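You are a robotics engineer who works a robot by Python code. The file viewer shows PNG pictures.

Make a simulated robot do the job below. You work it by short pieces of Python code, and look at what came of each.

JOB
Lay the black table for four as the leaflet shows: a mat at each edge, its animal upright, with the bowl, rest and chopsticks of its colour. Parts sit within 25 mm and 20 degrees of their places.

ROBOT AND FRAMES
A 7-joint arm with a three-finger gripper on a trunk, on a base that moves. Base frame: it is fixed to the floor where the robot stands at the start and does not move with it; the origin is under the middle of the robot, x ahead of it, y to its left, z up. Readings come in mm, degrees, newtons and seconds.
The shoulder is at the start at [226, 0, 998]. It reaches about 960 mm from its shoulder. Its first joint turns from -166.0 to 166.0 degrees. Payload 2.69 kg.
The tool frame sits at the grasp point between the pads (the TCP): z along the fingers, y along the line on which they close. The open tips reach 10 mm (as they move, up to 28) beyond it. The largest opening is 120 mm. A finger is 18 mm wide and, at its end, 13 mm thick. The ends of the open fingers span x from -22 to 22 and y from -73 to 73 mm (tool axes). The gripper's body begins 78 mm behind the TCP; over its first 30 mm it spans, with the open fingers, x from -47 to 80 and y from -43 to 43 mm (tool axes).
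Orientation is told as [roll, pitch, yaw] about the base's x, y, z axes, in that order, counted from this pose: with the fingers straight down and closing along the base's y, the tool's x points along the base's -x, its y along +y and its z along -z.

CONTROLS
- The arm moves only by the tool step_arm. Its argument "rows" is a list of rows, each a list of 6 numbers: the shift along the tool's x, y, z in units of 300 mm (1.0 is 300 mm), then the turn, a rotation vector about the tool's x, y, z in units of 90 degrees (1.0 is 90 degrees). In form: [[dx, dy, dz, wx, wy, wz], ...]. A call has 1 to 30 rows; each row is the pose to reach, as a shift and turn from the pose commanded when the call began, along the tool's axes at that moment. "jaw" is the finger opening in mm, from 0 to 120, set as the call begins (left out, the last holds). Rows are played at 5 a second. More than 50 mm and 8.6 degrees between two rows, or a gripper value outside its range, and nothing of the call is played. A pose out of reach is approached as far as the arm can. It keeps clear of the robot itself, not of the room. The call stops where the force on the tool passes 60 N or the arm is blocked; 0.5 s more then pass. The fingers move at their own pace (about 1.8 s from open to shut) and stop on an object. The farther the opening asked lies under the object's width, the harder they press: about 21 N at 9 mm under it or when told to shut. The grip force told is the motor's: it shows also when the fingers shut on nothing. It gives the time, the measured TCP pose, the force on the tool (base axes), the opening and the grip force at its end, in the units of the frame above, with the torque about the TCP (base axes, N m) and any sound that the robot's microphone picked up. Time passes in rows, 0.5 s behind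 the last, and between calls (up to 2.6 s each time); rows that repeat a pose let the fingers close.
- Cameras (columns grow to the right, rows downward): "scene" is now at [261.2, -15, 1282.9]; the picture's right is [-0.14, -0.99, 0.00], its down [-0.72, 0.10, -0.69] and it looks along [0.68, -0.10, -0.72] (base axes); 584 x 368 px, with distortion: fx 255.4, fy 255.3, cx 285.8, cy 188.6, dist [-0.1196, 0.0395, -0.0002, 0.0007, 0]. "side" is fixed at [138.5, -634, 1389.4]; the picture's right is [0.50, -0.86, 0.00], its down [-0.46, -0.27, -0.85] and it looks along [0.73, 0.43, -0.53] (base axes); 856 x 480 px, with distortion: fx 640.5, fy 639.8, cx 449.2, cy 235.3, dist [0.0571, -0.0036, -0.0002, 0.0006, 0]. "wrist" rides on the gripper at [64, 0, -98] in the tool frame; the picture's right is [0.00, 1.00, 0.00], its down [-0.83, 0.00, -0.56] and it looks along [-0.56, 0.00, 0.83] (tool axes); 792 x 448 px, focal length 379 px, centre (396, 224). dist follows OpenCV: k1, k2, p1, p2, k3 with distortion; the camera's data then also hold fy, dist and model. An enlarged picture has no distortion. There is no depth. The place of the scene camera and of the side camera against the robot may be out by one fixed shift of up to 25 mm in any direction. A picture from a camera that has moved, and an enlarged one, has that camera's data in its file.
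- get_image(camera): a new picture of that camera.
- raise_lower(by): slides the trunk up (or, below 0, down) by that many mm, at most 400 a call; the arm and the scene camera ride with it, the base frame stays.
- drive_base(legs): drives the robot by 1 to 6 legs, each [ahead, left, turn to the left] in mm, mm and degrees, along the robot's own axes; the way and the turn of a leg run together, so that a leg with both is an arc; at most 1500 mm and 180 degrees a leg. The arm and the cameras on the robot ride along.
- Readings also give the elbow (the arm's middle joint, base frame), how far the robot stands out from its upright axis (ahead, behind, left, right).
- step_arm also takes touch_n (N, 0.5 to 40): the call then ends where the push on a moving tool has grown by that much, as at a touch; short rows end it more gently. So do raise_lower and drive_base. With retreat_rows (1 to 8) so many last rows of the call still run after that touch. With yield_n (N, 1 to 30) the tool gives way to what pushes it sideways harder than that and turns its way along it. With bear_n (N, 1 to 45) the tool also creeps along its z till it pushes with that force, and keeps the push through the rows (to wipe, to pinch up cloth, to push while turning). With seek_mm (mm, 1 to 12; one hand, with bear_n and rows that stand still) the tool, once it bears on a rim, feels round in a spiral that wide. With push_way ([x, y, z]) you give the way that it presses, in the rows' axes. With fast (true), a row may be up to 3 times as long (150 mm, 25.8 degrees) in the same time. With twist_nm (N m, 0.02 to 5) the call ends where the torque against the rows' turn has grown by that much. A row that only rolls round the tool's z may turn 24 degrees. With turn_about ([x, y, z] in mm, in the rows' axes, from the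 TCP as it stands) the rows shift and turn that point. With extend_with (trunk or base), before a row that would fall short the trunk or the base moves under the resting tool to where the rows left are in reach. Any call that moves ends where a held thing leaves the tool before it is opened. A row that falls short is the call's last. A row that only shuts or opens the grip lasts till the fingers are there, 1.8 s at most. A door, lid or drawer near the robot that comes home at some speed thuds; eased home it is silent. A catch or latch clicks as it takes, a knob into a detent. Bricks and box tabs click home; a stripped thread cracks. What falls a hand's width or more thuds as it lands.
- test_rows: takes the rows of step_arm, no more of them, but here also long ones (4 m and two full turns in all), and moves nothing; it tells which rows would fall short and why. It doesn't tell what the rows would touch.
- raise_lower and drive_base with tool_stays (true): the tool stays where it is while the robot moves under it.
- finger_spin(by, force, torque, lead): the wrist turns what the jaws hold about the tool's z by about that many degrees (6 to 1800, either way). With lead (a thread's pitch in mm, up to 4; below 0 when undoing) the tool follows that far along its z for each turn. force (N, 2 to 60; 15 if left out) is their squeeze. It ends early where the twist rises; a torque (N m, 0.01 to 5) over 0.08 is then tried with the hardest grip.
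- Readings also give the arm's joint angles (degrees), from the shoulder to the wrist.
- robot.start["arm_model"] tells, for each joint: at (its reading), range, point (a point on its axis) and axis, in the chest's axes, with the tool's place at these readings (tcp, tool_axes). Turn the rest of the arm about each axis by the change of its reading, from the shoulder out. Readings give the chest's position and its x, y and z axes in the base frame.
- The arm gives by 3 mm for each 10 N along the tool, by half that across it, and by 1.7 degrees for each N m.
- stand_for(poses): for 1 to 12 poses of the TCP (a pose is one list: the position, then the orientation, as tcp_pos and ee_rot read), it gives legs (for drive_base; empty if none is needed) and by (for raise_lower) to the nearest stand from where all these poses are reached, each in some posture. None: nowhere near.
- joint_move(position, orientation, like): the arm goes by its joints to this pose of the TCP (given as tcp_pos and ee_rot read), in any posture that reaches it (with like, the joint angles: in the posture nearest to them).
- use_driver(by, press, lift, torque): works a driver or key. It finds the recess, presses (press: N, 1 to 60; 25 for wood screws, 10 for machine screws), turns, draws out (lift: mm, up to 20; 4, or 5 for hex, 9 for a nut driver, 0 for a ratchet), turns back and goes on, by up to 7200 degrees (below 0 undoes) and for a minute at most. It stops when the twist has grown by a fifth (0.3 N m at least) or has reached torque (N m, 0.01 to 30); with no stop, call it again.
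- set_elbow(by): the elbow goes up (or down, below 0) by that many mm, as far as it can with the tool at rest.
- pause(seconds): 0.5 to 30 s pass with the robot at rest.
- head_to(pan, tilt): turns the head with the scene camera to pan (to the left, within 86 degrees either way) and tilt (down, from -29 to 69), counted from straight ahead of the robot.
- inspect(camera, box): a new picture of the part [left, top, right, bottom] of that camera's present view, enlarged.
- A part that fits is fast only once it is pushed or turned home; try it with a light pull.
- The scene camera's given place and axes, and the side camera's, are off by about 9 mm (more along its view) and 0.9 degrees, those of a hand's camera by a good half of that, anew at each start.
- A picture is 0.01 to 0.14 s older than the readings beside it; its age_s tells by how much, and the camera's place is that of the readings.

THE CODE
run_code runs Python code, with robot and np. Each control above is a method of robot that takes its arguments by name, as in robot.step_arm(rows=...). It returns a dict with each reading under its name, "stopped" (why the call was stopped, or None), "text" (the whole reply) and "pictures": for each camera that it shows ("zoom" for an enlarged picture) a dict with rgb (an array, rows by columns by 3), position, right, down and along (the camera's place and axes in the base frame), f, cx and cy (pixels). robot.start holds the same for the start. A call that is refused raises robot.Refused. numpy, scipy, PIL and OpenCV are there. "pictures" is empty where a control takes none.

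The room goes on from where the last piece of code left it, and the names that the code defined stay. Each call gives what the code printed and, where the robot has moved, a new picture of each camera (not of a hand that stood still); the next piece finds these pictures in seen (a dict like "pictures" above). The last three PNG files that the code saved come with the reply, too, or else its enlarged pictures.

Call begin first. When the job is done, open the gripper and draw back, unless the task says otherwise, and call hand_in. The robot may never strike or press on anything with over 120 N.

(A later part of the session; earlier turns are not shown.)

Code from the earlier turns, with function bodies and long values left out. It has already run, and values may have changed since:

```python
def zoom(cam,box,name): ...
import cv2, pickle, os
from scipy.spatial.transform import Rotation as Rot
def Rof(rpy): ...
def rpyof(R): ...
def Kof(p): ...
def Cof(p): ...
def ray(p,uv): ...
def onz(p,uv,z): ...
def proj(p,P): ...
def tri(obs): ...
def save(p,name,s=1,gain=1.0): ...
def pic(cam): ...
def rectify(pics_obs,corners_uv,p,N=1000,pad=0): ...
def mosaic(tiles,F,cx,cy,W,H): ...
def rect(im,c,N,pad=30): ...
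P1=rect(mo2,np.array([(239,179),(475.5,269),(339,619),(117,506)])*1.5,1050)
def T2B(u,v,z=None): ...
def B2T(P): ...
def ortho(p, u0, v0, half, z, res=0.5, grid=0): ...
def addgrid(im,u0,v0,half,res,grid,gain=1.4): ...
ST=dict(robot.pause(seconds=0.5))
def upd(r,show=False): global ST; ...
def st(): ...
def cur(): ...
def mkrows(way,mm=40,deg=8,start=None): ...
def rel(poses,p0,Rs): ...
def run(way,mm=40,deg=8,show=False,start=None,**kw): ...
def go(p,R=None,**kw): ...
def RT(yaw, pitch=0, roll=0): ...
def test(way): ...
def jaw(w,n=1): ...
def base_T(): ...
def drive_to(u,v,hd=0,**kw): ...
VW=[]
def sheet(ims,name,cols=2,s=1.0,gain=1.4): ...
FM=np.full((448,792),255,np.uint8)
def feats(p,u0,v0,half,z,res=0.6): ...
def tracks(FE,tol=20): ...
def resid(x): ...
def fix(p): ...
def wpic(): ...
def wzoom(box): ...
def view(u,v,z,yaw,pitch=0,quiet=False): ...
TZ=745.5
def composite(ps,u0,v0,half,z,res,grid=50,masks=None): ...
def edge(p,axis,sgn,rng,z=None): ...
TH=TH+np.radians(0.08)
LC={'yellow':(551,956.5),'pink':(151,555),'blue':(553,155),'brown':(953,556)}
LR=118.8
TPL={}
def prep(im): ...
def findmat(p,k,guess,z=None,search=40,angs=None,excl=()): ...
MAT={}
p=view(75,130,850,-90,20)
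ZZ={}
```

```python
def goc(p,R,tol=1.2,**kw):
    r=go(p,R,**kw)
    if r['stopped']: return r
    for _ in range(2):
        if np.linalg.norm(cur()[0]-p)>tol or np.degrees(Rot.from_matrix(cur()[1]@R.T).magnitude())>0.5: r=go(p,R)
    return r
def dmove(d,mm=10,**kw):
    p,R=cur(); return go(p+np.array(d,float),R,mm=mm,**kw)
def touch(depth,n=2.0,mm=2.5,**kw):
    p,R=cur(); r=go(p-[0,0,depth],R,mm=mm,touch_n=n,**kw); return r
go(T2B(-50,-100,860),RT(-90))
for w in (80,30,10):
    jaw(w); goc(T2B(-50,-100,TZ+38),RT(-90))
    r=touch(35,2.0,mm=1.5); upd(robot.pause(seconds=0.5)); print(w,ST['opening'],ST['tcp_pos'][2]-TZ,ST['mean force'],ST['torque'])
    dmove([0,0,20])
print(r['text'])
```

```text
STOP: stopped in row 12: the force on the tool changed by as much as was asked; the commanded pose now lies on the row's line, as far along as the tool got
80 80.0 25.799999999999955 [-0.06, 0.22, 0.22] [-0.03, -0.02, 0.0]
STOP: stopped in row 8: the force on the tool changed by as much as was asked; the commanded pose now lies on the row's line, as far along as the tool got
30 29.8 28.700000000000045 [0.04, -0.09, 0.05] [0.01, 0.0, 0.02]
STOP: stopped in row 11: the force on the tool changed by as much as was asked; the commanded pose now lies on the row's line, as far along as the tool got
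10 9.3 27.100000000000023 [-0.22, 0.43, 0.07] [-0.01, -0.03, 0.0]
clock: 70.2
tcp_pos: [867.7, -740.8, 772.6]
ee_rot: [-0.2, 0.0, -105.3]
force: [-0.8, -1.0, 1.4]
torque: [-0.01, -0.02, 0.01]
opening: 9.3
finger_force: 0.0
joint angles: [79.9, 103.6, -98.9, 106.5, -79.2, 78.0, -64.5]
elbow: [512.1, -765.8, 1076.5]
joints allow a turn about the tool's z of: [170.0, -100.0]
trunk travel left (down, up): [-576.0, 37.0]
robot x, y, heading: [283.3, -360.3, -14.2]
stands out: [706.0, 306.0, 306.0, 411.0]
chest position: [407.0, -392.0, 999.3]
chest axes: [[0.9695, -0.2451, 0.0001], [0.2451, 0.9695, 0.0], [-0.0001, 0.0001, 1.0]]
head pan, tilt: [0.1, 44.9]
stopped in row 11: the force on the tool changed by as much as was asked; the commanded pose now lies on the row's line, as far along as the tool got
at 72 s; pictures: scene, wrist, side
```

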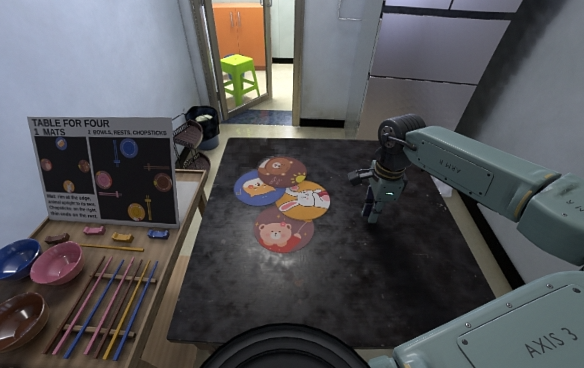

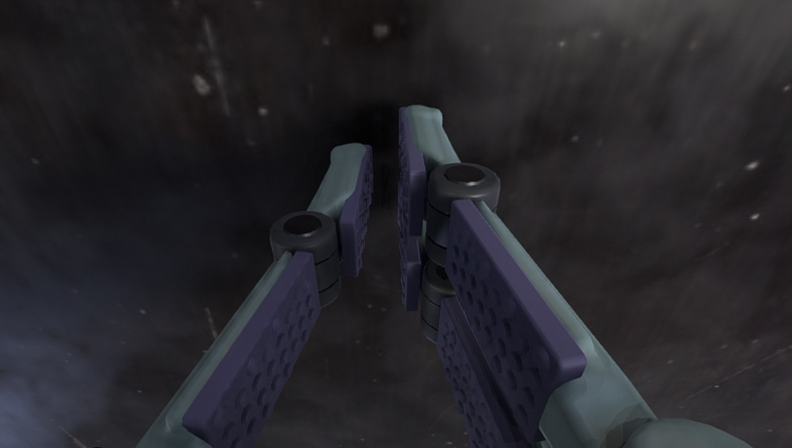

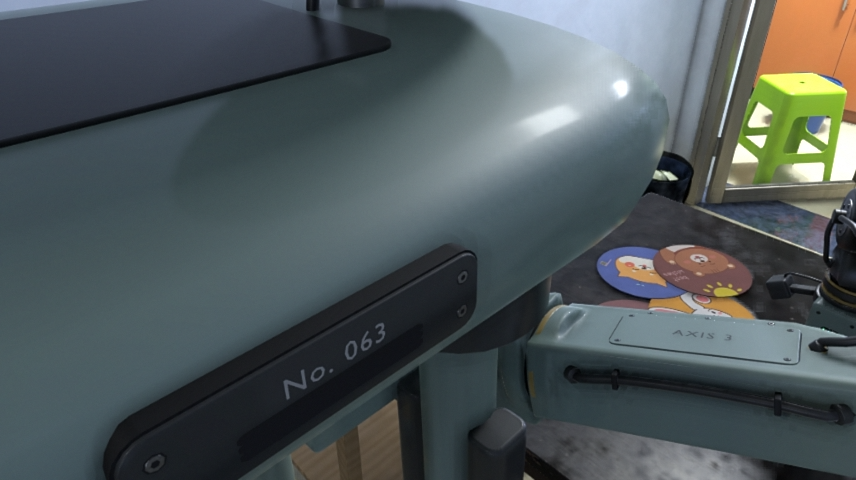

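```python
def upd(r,show=False):
    for k,v in r.items():
        if k!='pictures': ST[k]=v
    if r.get('stopped'): print('STOP:',r['stopped'][:110])
    extra=[l for l in r['text'].split('\n') if any(w in l.lower() for w in ('sound','heard','short','thud','click','left the','slip')) and l!=r.get('stopped')]
    if extra: print('NOTE:',extra)
    if show: st()
    return r
dmove([0,0,40],mm=40); jaw(80)
c=MAT['brown'][0]
go(T2B(c[0],c[1],820),RT(-30)); goc(T2B(c[0],c[1],786),RT(-30))
touch(20,2.5,mm=1.5); st()
p,R=cur()
r=upd(robot.step_arm(rows=[[0]*6]*6,bear_n=6),True); print(r['text'])
a=wpic()
p,R=cur()
r=go(T2B(c[0]+5,c[1]-50,p[2]),R,mm=8,bear_n=6,show=True)
b=wpic(); sheet([a,b],'a.png')
```

```text
STOP: stopped in row 10: the force on the tool changed by as much as was asked; the commanded pose now lies on the r
T [151.3 141.3] z 774.3 rpy [0.0, 0.2, -45.1] Tyaw -29.9 F [-0.1, -0.3, 0.5] op 80.0 ff 0.0 q [32.1, 96.4, -97.8, 67.3, -80.8, 85.3, -114.6] elb [-160.7  -41.4] 1034.1
T [152.  142.6] z 774.4 rpy [-0.1, 0.2, -45.1] Tyaw -29.9 F [0.0, 0.7, 4.9] op 80.4 ff 1.3 q [32.0, 96.3, -97.9, 67.1, -80.9, 85.4, -114.7] elb [-158.7  -36. ] 1034.7
clock: 81.2
tcp_pos: [1125.9, -558.7, 774.4]
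ee_rot: [-0.1, 0.2, -45.1]
force: [0.0, 0.7, 4.9]
mean force: [0.03, -0.02, 4.8]
torque: [-0.07, 0.16, -0.09]
opening: 80.4
finger_force: 1.3
joint angles: [32.0, 96.3, -97.9, 67.1, -80.9, 85.4, -114.7]
elbow: [779.2, -649.5, 1034.7]
joints allow a turn about the tool's z of: [290.0, -50.0]
trunk travel left (down, up): [-576.0, 37.0]
robot x, y, heading: [283.3, -360.3, -14.2]
stands out: [915.0, 306.0, 306.0, 306.0]
chest position: [406.7, -392.0, 999.5]
chest axes: [[0.9695, -0.2451, 0.0005], [0.2451, 0.9695, 0.0], [-0.0005, 0.0001, 1.0]]
head pan, tilt: [0.1, 44.9]
T [155.5  90.5] z 773.0 rpy [0.4, 0.3, -45.1] Tyaw -29.9 F [-0.4, 2.0, 6.1] op 81.1 ff 1.3 q [36.0, 96.0, -97.8, 65.5, -80.8, 85.3, -120.3] elb [-170.4  -58.4] 1031.2
at 84 s; pictures: scene, wrist, side, a.png
```

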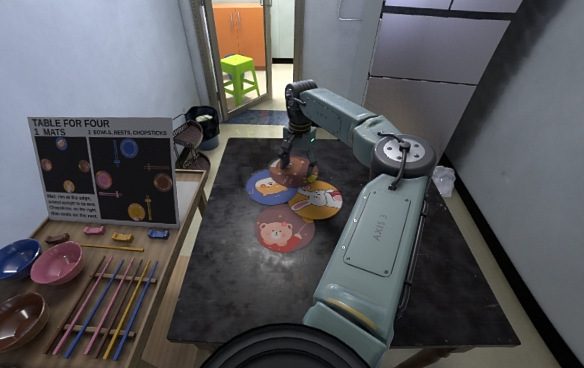

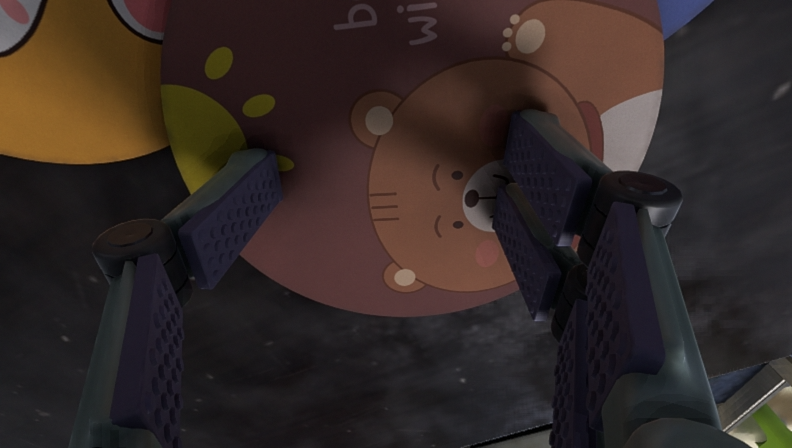

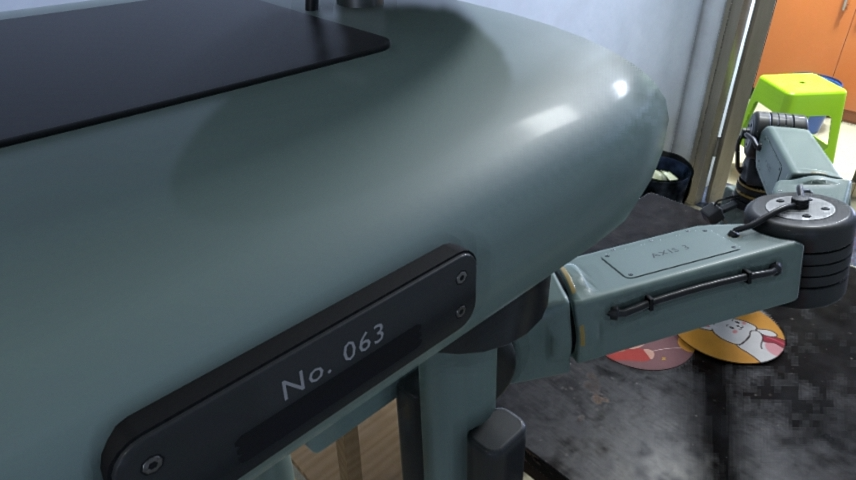

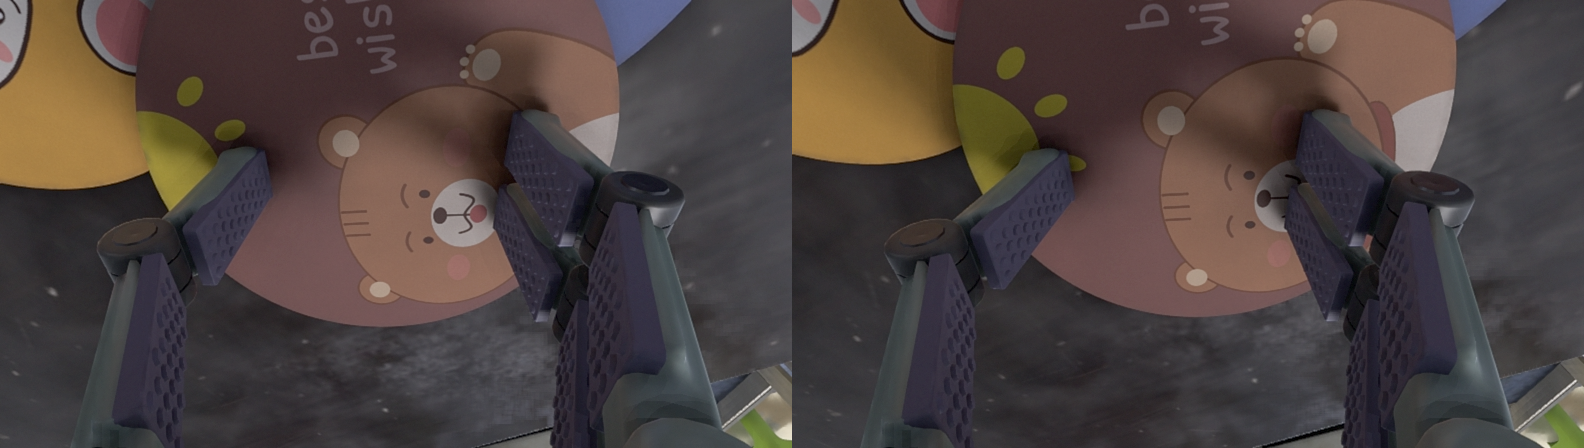

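```python
dmove([0,0,60],mm=20); jaw(120)
def survey(order,p,search=60):
    ex=[]
    for k in order:
        c,a,q=findmat(p,k,MAT[k][0],TZ+2.5,search,excl=ex)
        print(k,c,a,q)
        if q>0.4: MAT[k]=(c,a); ex.append(c)
p=view(-10,100,980,-20,10)
survey(['brown','blue','yellow','pink'],p); save(p,'a.png',1,1.4)
view(-50,110,950,-90,0)
p=view(-50,110,900,-180,-25); save(p,'b.png',1.5,1.6)
```

```text
T [-8.8 97.9] z 980.2 rpy [-0.1, 9.8, -35.1] Tyaw -19.9 F [0.1, 0.4, 0.6] op 120.0 ff 0.0 q [53.5, 111.2, -78.9, 90.4, -59.5, 104.8, -116.1] elb [-252.3 -127.7] 1134.2
brown [158. 102.] 142.0 0.84
blue [ 83.5 167. ] -10.0 0.66
yellow [35.5 40.5] 89.0 0.85
pink [-66.5 125.5] -97.5 0.5
T [-51.3 111.5] z 948.5 rpy [-0.1, 0.3, -105.4] Tyaw -90.2 F [-0.7, 0.5, 0.1] op 120.0 ff 0.1 q [61.6, 111.8, -76.4, 109.8, -64.6, 94.5, -37.0] elb [-293.6 -156.1] 1140.8
T [-50.1 109.9] z 900.3 rpy [0.2, -24.9, 164.6] Tyaw 179.8 F [0.0, 0.7, 0.7] op 120.0 ff 0.0 q [49.2, 114.3, -96.3, 93.1, -49.2, 101.6, 42.8] elb [-238.5 -107.8] 1143.7
at 98 s; pictures: scene, wrist, side, a.png, b.png
```

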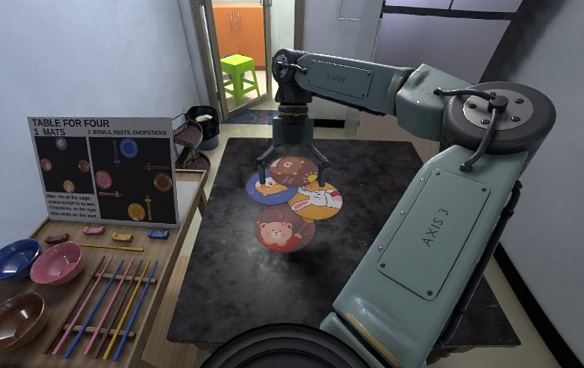

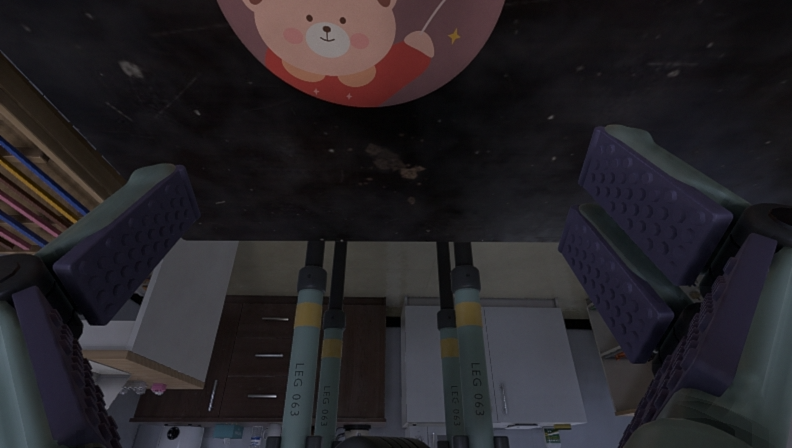

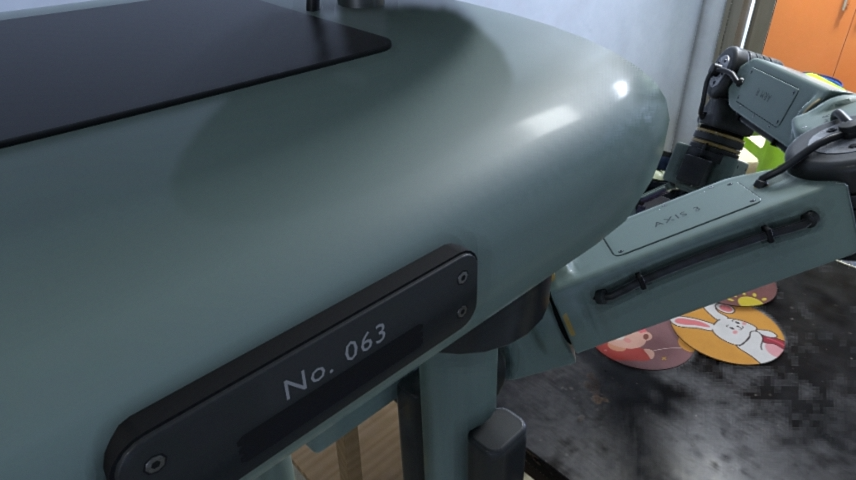

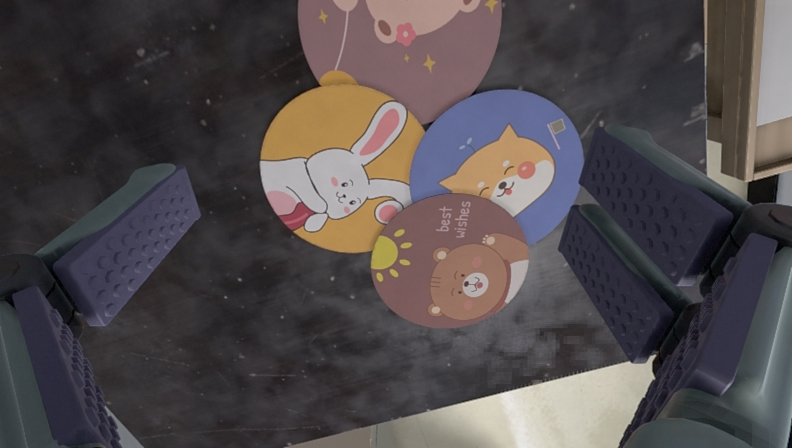

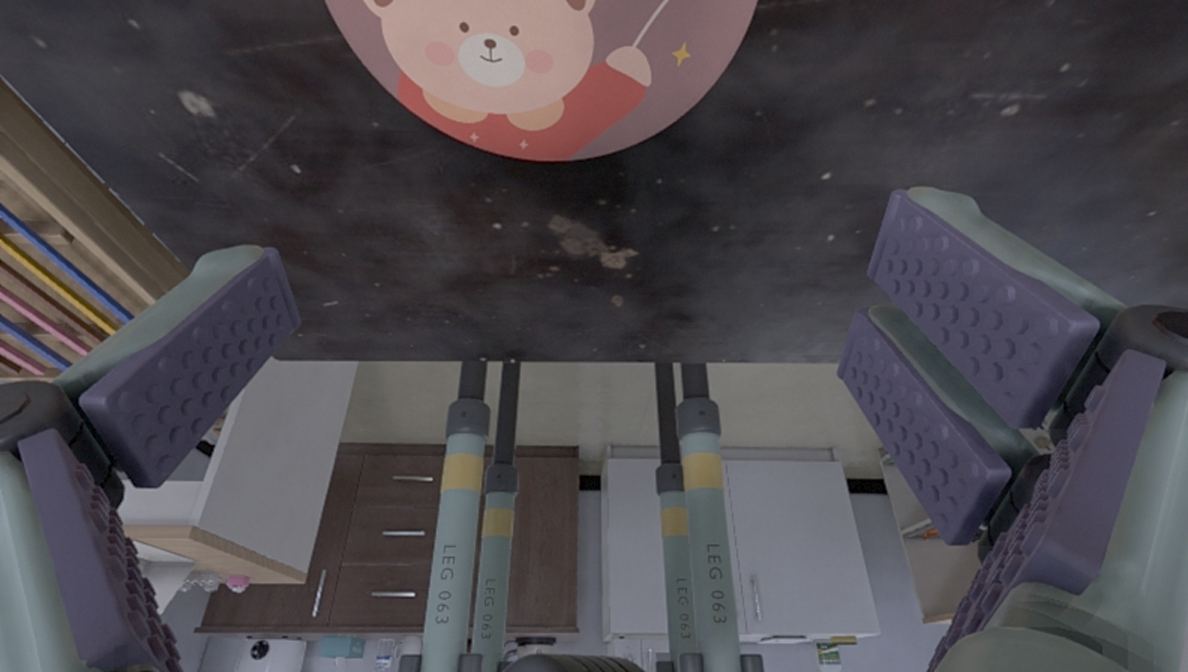

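```python
view(-50,110,900,-90,0,True)
drive_to(-630,60,0)
def press(u,v,yaw,w,zmat=TZ+5,n=2.0):
    reach={80:25,10:27.5,60:27,40:28,100:20}.get(w,27)
    go(T2B(u,v,zmat+reach+40),RT(yaw),jaw=float(w)); 
    if abs(ST['opening']-w)>2: jaw(w)
    goc(T2B(u,v,zmat+reach+7),RT(yaw))
    r=touch(18,n,mm=1.5)
    return r
def drag(way,F=5,mm=8,deg=3,settle=4):
    if settle: upd(robot.step_arm(rows=[[0]*6]*settle,bear_n=F))
    p,R=cur()
    return run([(T2B(u,v,p[2]),RT(y)) for u,v,y in way],mm=mm,deg=deg,bear_n=F,show=True)
press(158+56,102-6,-90,10); st()
a=wpic()
drag([(245,20,-90)],F=4,mm=6)
b=wpic(); sheet([a,b],'a.png')
```

```text
base (array([-631.3,   62. ]), np.float64(0.22000000000000064)) [744.0, 306.0, 306.0, 355.0]
STOP: stopped in row 8: the force on the tool changed by as much as was asked; the commanded pose now lies on the ro
T [212.4  97.1] z 777.3 rpy [-0.1, 0.3, -105.1] Tyaw -89.9 F [0.0, -1.0, 0.0] op 10.3 ff 0.1 q [33.8, 93.8, -93.0, 73.8, -85.2, 88.0, -50.2] elb [ -86.7 -109. ] 1021.5
T [243.4  20.5] z 773.9 rpy [-0.1, 0.1, -105.0] Tyaw -89.8 F [1.7, 2.1, 4.6] op 10.2 ff 0.1 q [35.1, 93.2, -93.6, 63.0, -85.4, 88.3, -62.3] elb [ -88.1 -118.1] 1021.2
at 113 s; pictures: scene, wrist, side, a.png
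```

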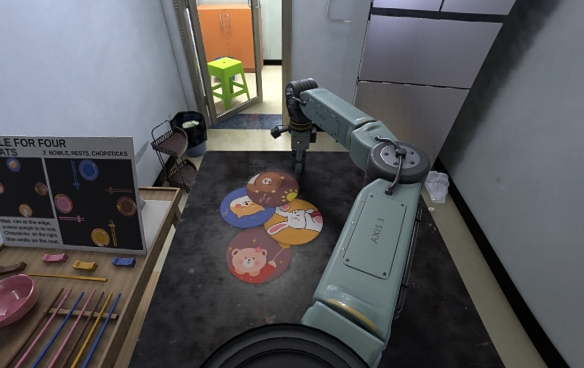

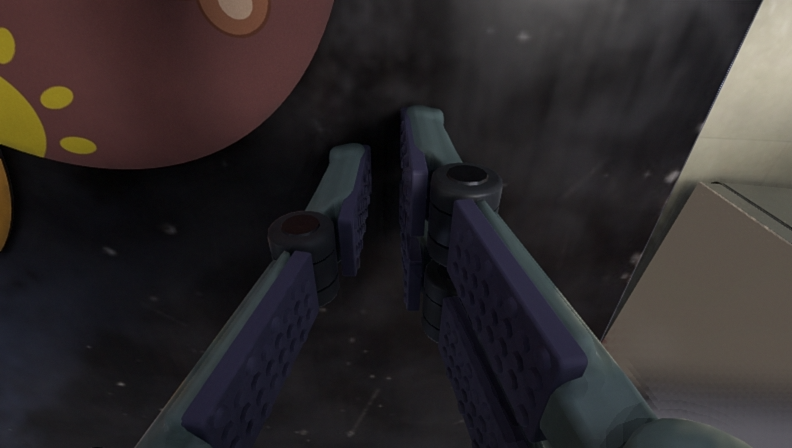

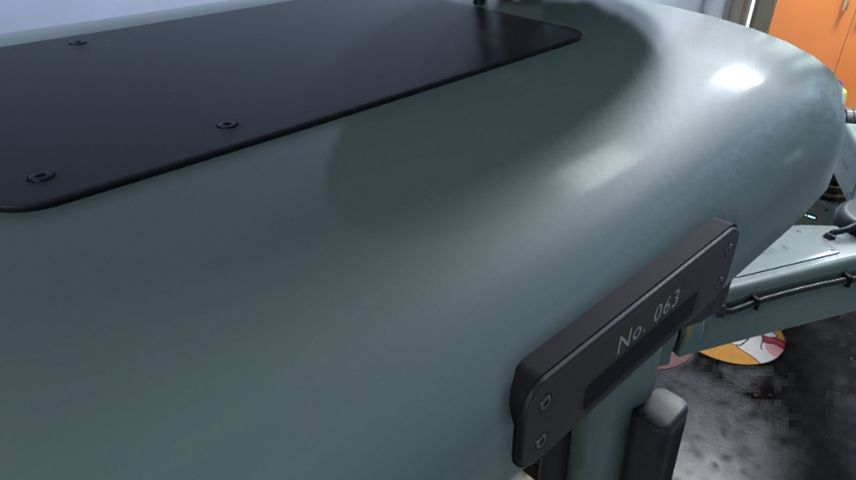

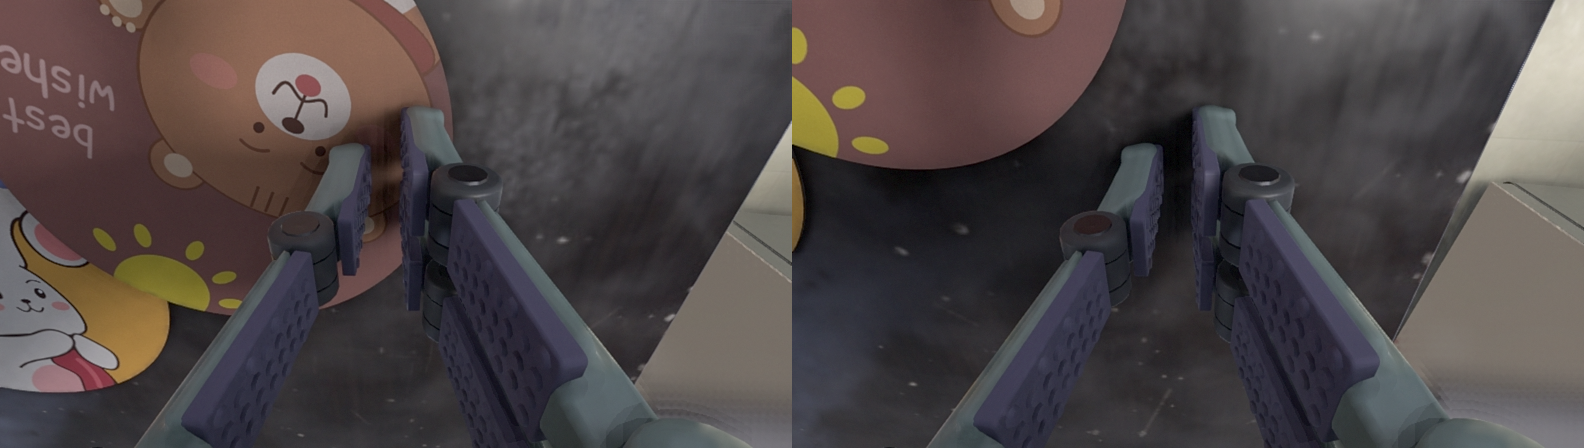

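```python
dmove([0,0,60],mm=20); jaw(120)
p=view(-10,100,980,-20,10)
survey(['brown','blue','yellow','pink'],p,30)
c=MAT['brown'][0]
press(c[0]+35,c[1],0,80); st()
r=upd(robot.step_arm(rows=[[0]*6]*8,bear_n=6),True)
ims=[wpic()]
for i in range(3):
    p,R=cur(); t=B2T(p)
    r=go(T2B(t[0]+3,t[1]-12,p[2]),R,mm=4,bear_n=6,show=True); print(ST['torque'])
    ims.append(wpic())
sheet(ims,'a.png')
```

```text
T [-8.1 98.1] z 980.9 rpy [0.0, 9.6, -35.3] Tyaw -20.1 F [-0.5, -0.4, -0.4] op 120.1 ff 0.0 q [53.9, 106.0, -68.7, 107.4, -57.9, 106.0, -97.9] elb [-175.1 -197.3] 1110.2
brown [159.5 102. ] 142.0 0.86
blue [ 84.5 168. ] -10.0 0.68
yellow [36.5 40.5] 89.0 0.84
pink [-66. 126.] -97.5 0.5
STOP: stopped in row 8: the force on the tool changed by as much as was asked; the commanded pose now lies on the ro
T [195.3 102.7] z 773.8 rpy [0.3, 0.1, -15.1] Tyaw 0.1 F [0.0, 0.5, 0.7] op 79.9 ff 0.0 q [35.6, 92.8, -92.0, 78.8, -86.6, 88.5, -136.9] elb [ -88.9 -117.8] 1015.2
T [194.  102.1] z 773.8 rpy [0.3, 0.2, -15.1] Tyaw 0.1 F [0.7, -0.8, 5.7] op 80.4 ff 0.8 q [35.5, 92.7, -92.0, 78.7, -86.6, 88.5, -136.9] elb [ -88.9 -117.8] 1015.2
T [197.1  93.4] z 772.0 rpy [0.7, 0.2, -15.2] Tyaw 0.0 F [-1.3, 3.7, 4.5] op 81.2 ff 1.8 q [36.3, 92.6, -91.9, 78.0, -86.4, 88.4, -138.3] elb [ -93.7 -124. ] 1014.0
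[0.21, 0.1, -0.06]
T [200.9  81.1] z 772.9 rpy [0.9, 0.1, -15.2] Tyaw 0.0 F [-0.5, 3.5, 5.7] op 81.2 ff 1.5 q [37.1, 92.5, -91.9, 77.2, -86.3, 88.4, -139.9] elb [ -97.2 -126.3] 1013.5
[0.18, 0.1, -0.05]
T [203.5  69. ] z 771.5 rpy [1.0, 0.1, -15.2] Tyaw 0.0 F [1.2, 2.5, 4.1] op 81.2 ff 2.6 q [37.9, 92.5, -91.9, 76.5, -86.3, 88.3, -141.5] elb [ -97.8 -131.8] 1012.7
[0.27, 0.03, -0.05]
at 129 s; pictures: scene, wrist, side, a.png
```

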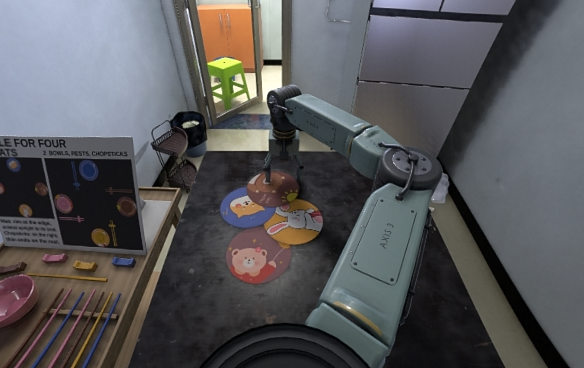

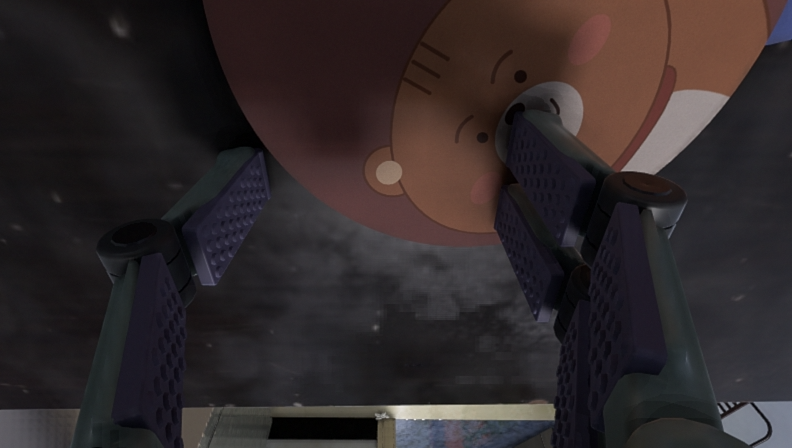

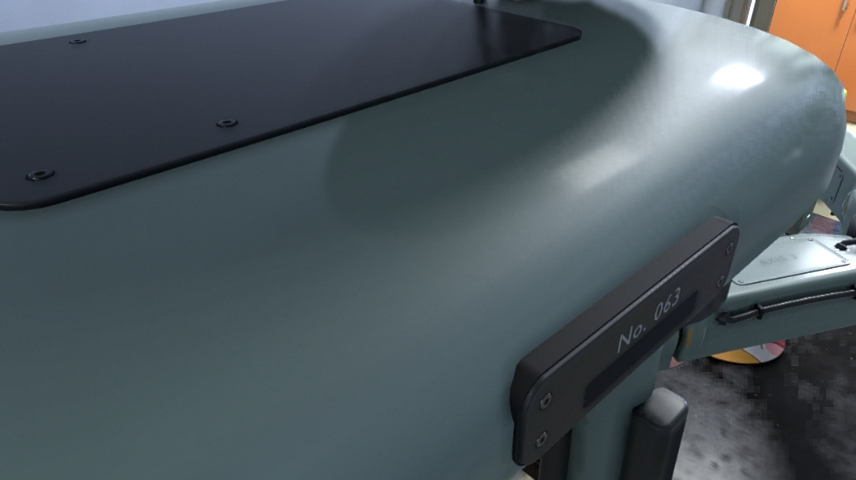

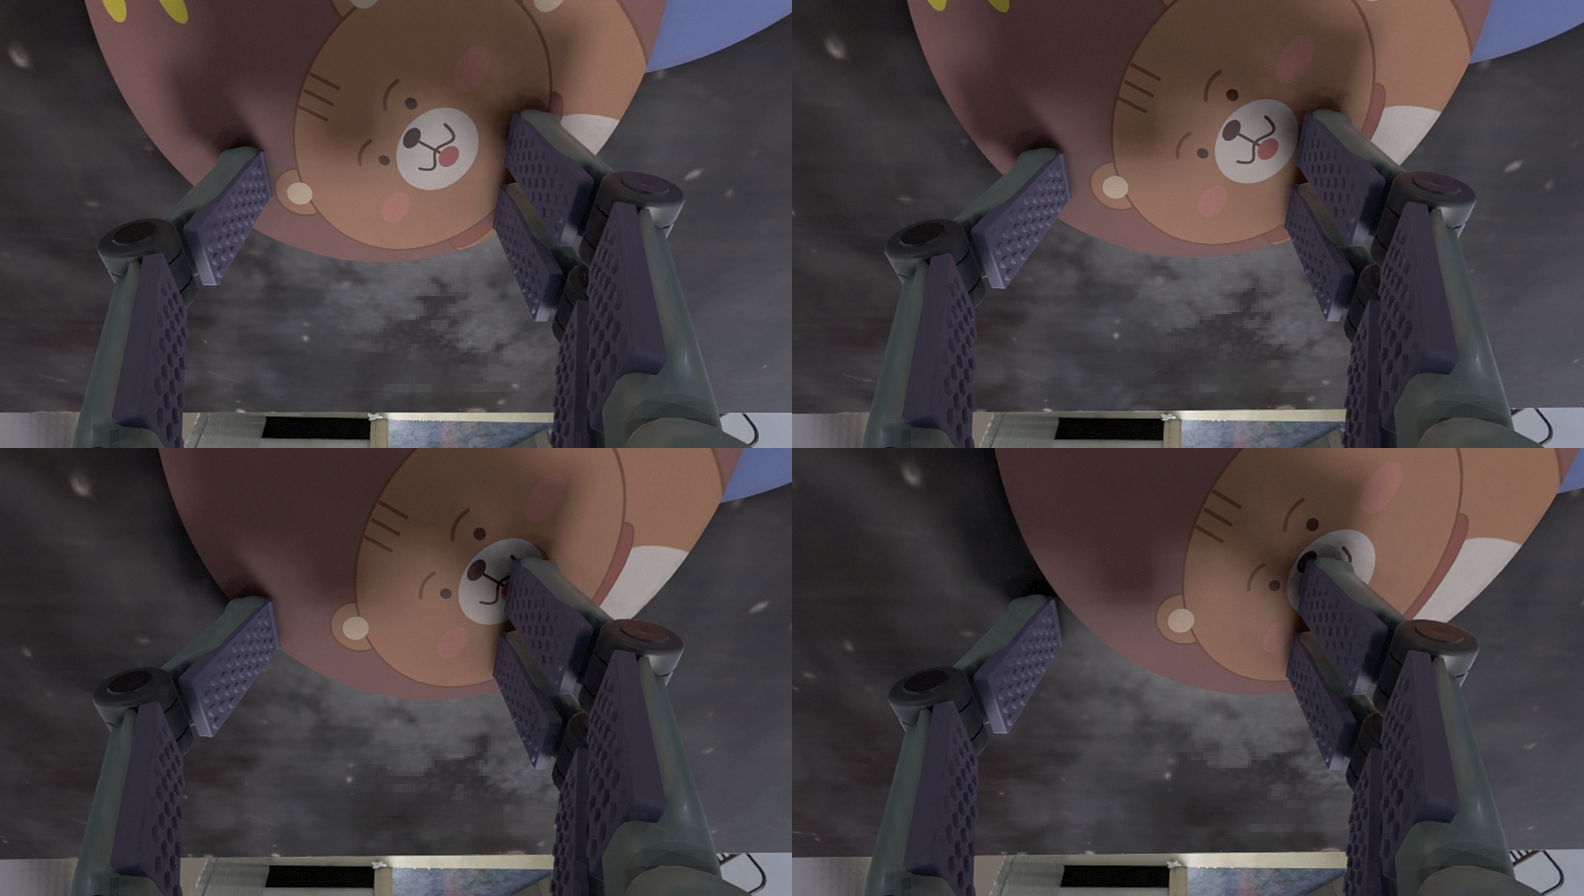

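```python
dmove([0,0,60],mm=20); jaw(120)
p=view(-10,100,980,-20,10)
survey(['brown','blue','yellow','pink'],p,30)
def RP(yaw,beta=28,alpha=-10):
    return RT(yaw)@Rot.from_rotvec([0,np.radians(beta),0]).as_matrix()@Rot.from_rotvec([np.radians(alpha),0,0]).as_matrix()
W=3; CP=np.array([-22,W/2,27.0])
R=RP(-90)
for nm,pt in dict(padA=(-22,W/2,27),shellA=(-22,W/2+13,27),th_in=(-9,-W/2,27),th_out=(-9,-W/2-13,27)).items(): print(nm,R@np.array(pt))
def tipT():
    p,R=cur(); q=p+R@CP; return B2T(q),round(q[2]-TZ,1)
def press1(u,v,yaw,h=4,n=1.5,**kw):
    R=RP(yaw,**kw)
    go(T2B(u,v,TZ+h+45)-R@CP,R,jaw=float(W))
    if abs(ST['opening']-W)>2: jaw(W)
    goc(T2B(u,v,TZ+h+7)-R@CP,R)
    r=touch(18,n,mm=1.5); print('tip',tipT())
    return r
def drag1(way,F=5,mm=6,settle=5,R=None):
    pw=lambda: list(map(float,cur()[1].T@np.array([0,0,-1.])))
    if settle: upd(robot.step_arm(rows=[[0]*6]*settle,bear_n=F,push_way=pw()))
    p,R=cur(); q=p+R@CP
    r=run([(T2B(u,v,q[2])-R@CP,R) for u,v in way],mm=mm,bear_n=F,push_way=pw())
    print('tip',tipT(),'F',ST['force']); return r
c=MAT['brown'][0]
press1(c[0]+55,c[1]-10,-90); st()
ims=[wpic()]
for i in range(3):
    t,_=tipT(); drag1([(t[0]+5,t[1]-12)],F=5,mm=4,settle=5 if i==0 else 0); ims.append(wpic())
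sheet(ims,'a.png')
```

```text
T [-10.2 101.5] z 979.3 rpy [0.1, 9.9, -35.0] Tyaw -19.8 F [0.4, 0.0, -0.1] op 119.9 ff 0.1 q [54.7, 108.6, -70.9, 107.8, -56.0, 103.2, -99.3] elb [-184.2 -194.9] 1123.6
brown [158.5  99.5] 141.0 0.85
blue [ 84. 166.] -10.5 0.67
yellow [35. 39.] 88.5 0.83
pink [-67. 125.] -97.5 0.54
padA [  4.1  -8.4 -33.6]
shellA [ 16.2 -12.8 -31.6]
th_in [  4.3   3.7 -27.9]
th_out [ -7.8   8.  -29.9]
STOP: stopped in row 8: the force on the tool changed by as much as was asked; the commanded pose now lies on the ro
tip (array([208.9,  89.4]), np.float64(2.4))
T [202.7  96.5] z 781.5 rpy [10.0, 27.9, -105.1] Tyaw -89.9 F [0.0, 0.1, 0.9] op 3.8 ff 0.8 q [50.8, 90.4, -92.9, 86.8, -71.7, 62.9, -56.2] elb [-148.  -195.3] 1003.8
tip (array([211.6,  78.7]), np.float64(1.6)) F [0.2, 2.3, 4.5]
tip (array([216.6,  65.8]), np.float64(1.9)) F [-0.3, 2.6, 4.5]
tip (array([221.9,  55.9]), np.float64(0.0)) F [0.0, 2.2, 3.0]
at 144 s; pictures: scene, wrist, side, a.png
```

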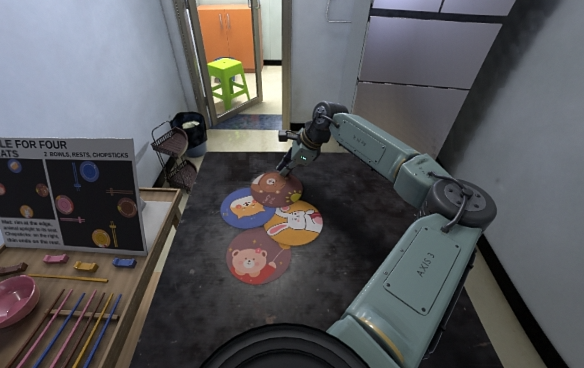

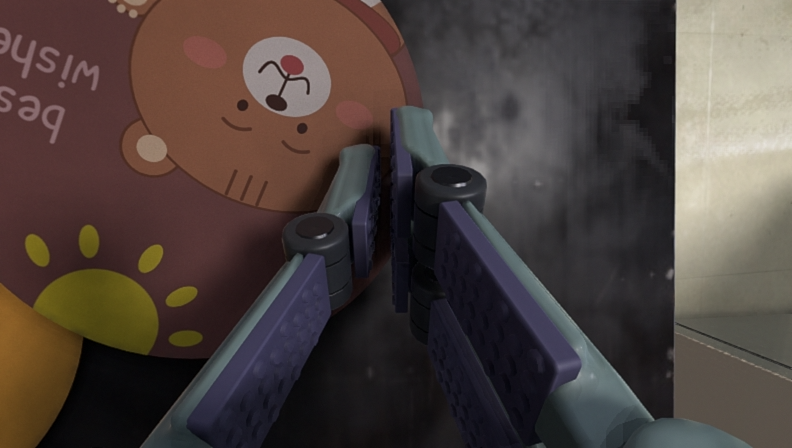

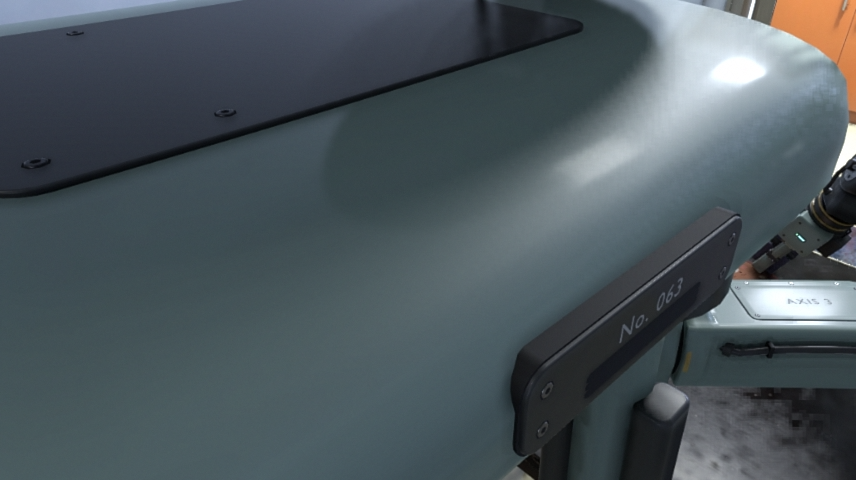

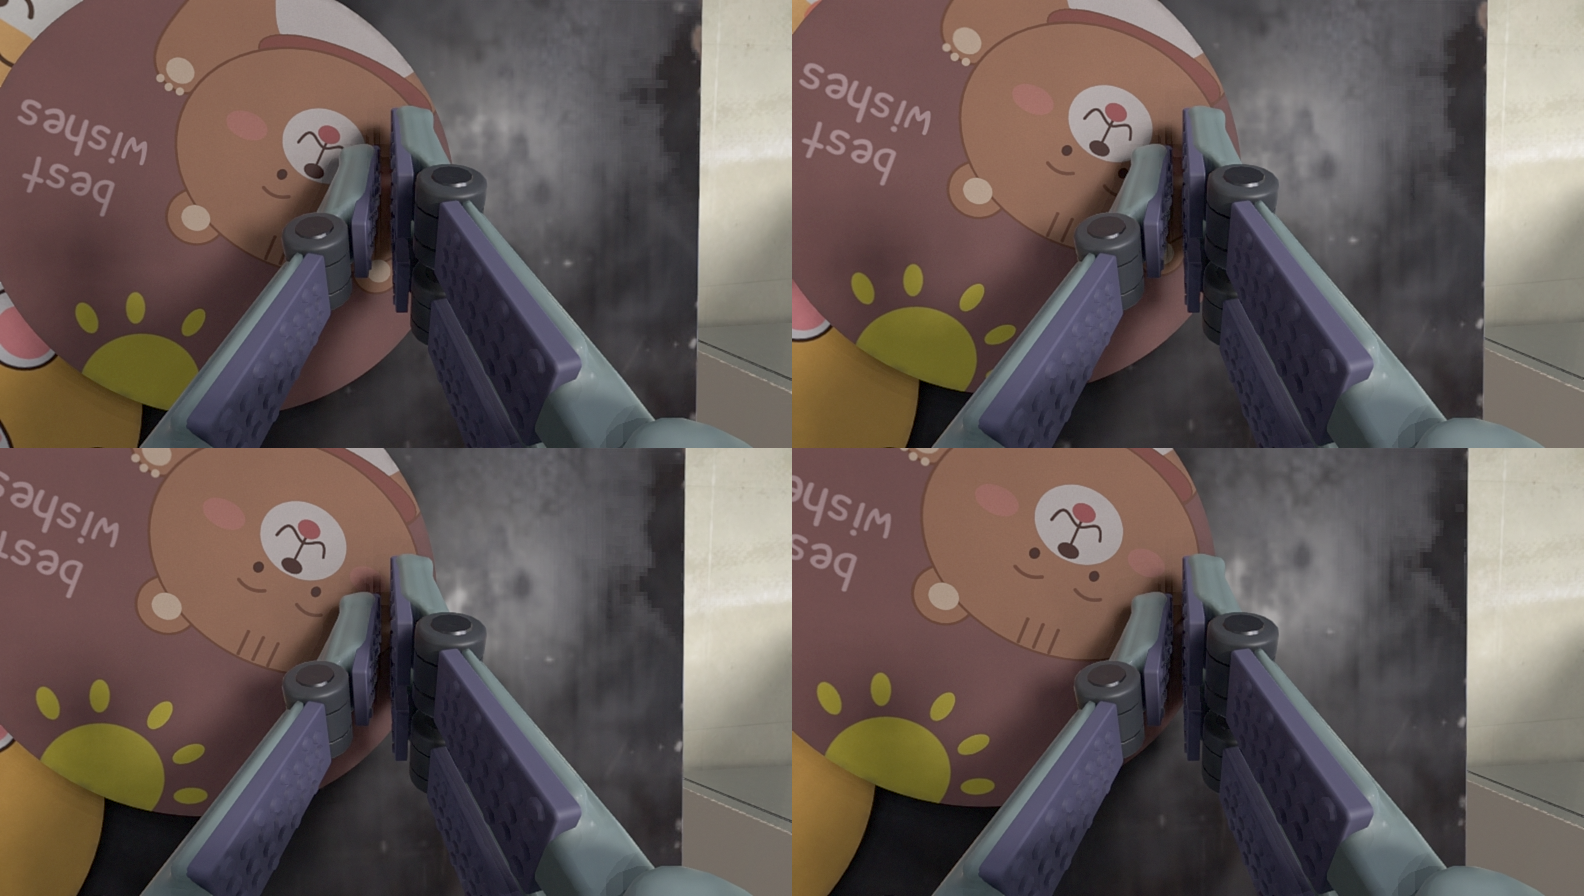

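```python
dmove([0,0,60],mm=20); jaw(120)
p=view(-10,100,980,-20,10)
survey(['brown','blue','yellow','pink'],p,30)
c=MAT['brown'][0]
press(c[0]+25,c[1],-90,60); st()
r=upd(robot.step_arm(rows=[[0]*6]*8,bear_n=14),True)
ims=[wpic()]
for i in range(3):
    p,R=cur(); t=B2T(p)
    r=go(T2B(t[0]+3,t[1]-12,p[2]),R,mm=4,bear_n=14,show=True); print(ST['torque'])
    ims.append(wpic())
sheet(ims,'a.png')
```

```text
T [ -8.9 103.4] z 979.7 rpy [0.2, 10.2, -34.9] Tyaw -19.7 F [-0.5, -0.8, 0.6] op 119.7 ff 0.1 q [54.4, 108.5, -71.5, 107.7, -56.1, 102.7, -99.4] elb [-180.4 -192.8] 1126.4
brown [161.   89.5] 141.0 0.84
blue [ 84.5 166.5] -10.5 0.69
yellow [35.5 40.5] 88.5 0.83
pink [-66. 126.] -97.5 0.54
STOP: stopped in row 7: the force on the tool changed by as much as was asked; the commanded pose now lies on the ro
T [188.8  88.8] z 778.0 rpy [-0.1, -0.5, -105.2] Tyaw -90.0 F [-0.2, 0.3, 0.6] op 60.0 ff 0.1 q [36.7, 100.6, -101.5, 81.1, -77.9, 80.9, -47.7] elb [ -97.3 -120.3] 1062.7
T [186.8  89.3] z 775.4 rpy [-0.5, -0.4, -105.3] Tyaw -90.1 F [-1.9, -0.3, 14.2] op 61.5 ff 2.5 q [36.5, 100.3, -101.6, 80.6, -77.7, 81.2, -48.0] elb [-100.2 -122. ] 1061.8
STOP: stopped in row 4: the held thing left the tool; the commanded pose is now the measured one
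T [190.1  82.6] z 777.0 rpy [-1.1, 0.2, -105.5] Tyaw -90.3 F [0.8, -1.2, 2.2] op 60.7 ff 0.1 q [36.8, 100.0, -101.2, 79.4, -77.1, 81.6, -49.1] elb [-101.  -123.8] 1059.2
[-0.02, 0.09, 0.02]
T [192.2  77.2] z 775.7 rpy [-1.0, 0.6, -105.3] Tyaw -90.1 F [-0.4, 7.0, 12.6] op 61.4 ff 1.2 q [37.4, 99.7, -101.2, 78.8, -76.9, 81.4, -50.4] elb [-100.2 -127. ] 1060.5
[0.19, 0.11, -0.06]
T [195.5  64.3] z 774.1 rpy [-0.9, 0.6, -105.4] Tyaw -90.2 F [0.3, 6.0, 14.0] op 61.4 ff 2.0 q [38.2, 99.6, -101.2, 78.0, -77.0, 81.5, -51.9] elb [-102.3 -131.8] 1057.6
[0.24, 0.21, -0.14]
at 163 s; pictures: scene, wrist, side, a.png
```

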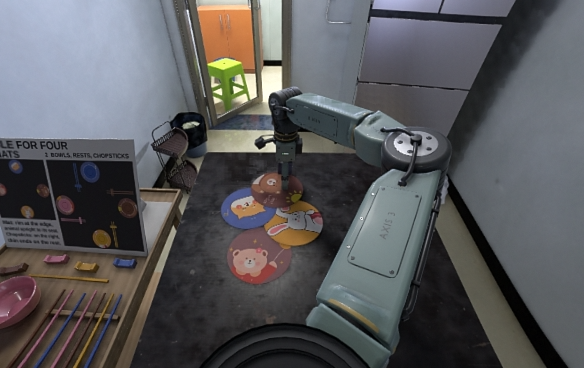

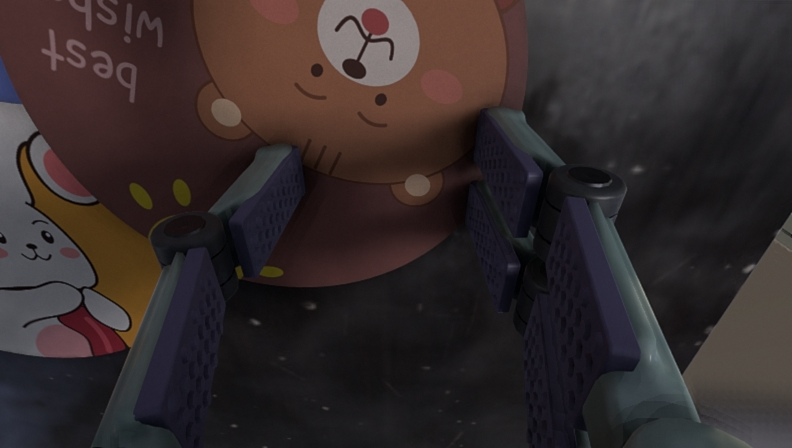

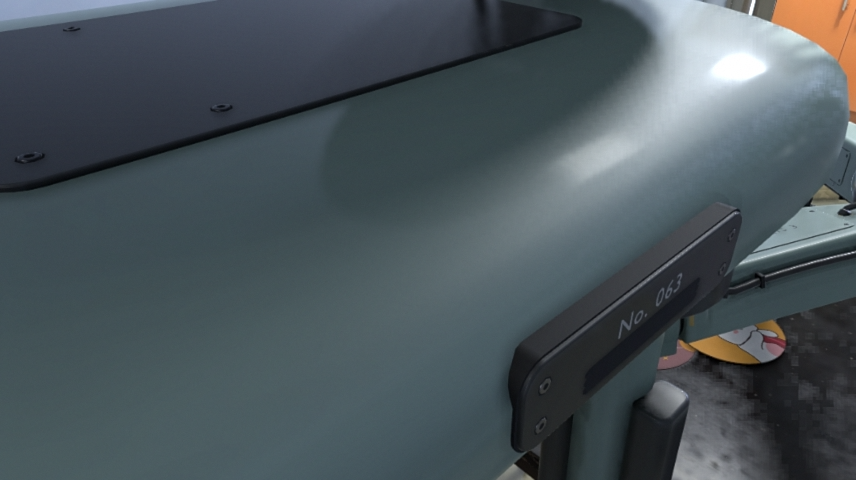

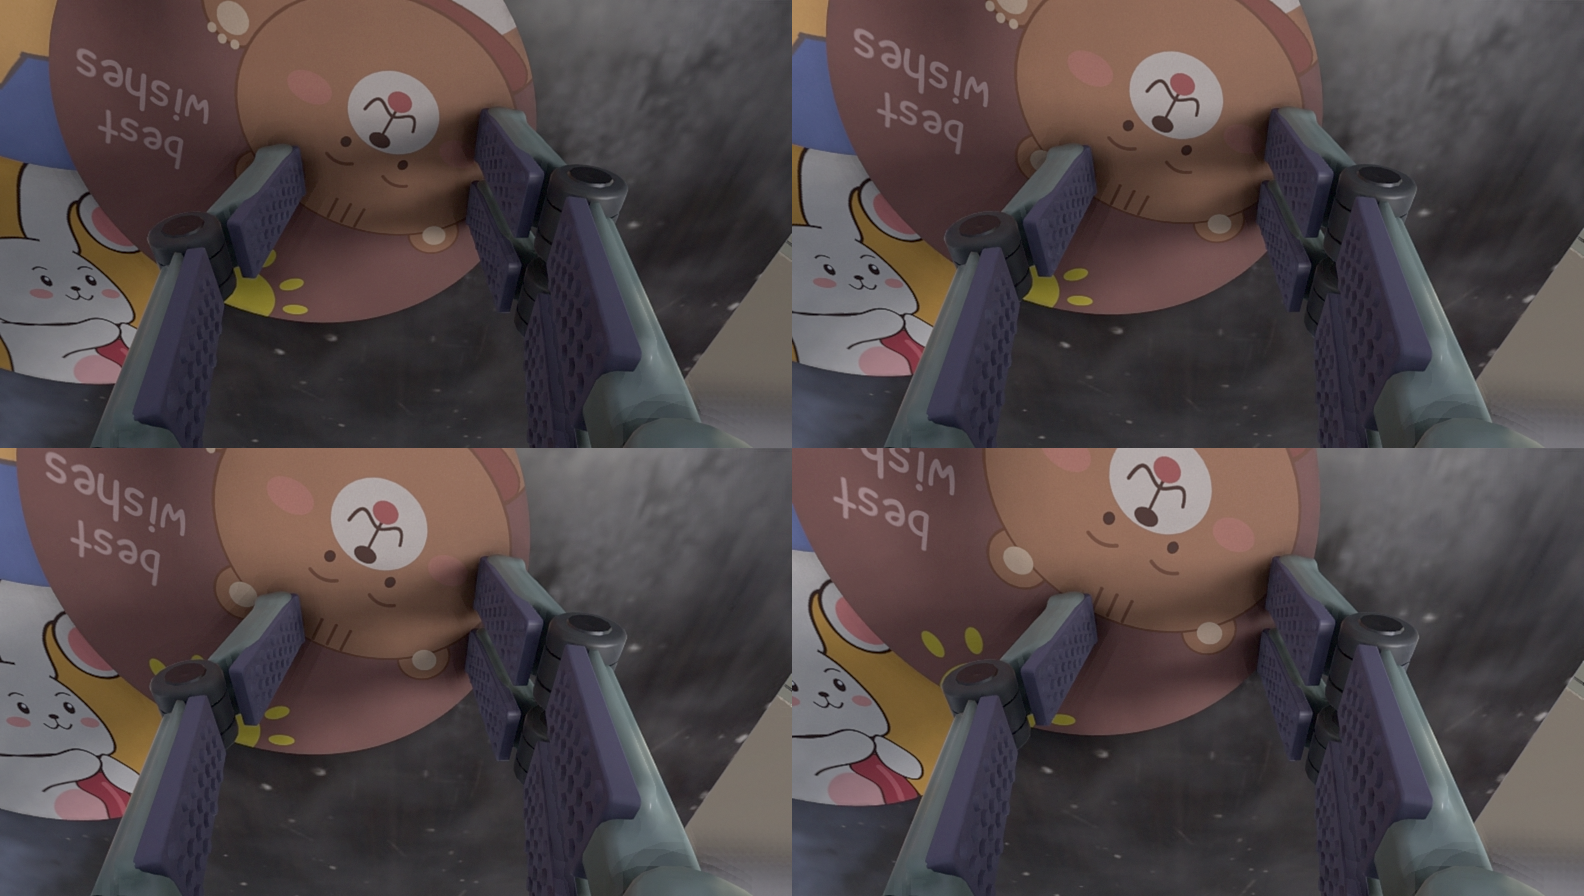

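```python
dmove([0,0,80],mm=20); jaw(120)
p=view(-10,100,980,-20,10)
survey(['brown','blue','yellow','pink'],p,30)
a=wzoom([100,145,240,225]); b=wzoom([550,110,720,260])
jaw(10)
c=wzoom([300,95,470,190]); d=wzoom([300,150,500,330])
sheet([a,b,c,d],'a.png',2,1,1.8)
```

```text
T [ -7.1 101.2] z 977.6 rpy [0.0, 10.3, -35.0] Tyaw -19.8 F [-0.6, -0.3, 0.3] op 119.9 ff 0.1 q [54.1, 107.6, -71.3, 107.5, -56.8, 103.4, -99.2] elb [-181.  -192.3] 1123.3
brown [161.5  87.5] 141.0 0.85
blue [ 85. 165.] -10.5 0.7
yellow [35.5 39. ] 88.5 0.83
pink [-65. 124.] -97.0 0.54
at 170 s; pictures: scene, wrist, side, a.png
```

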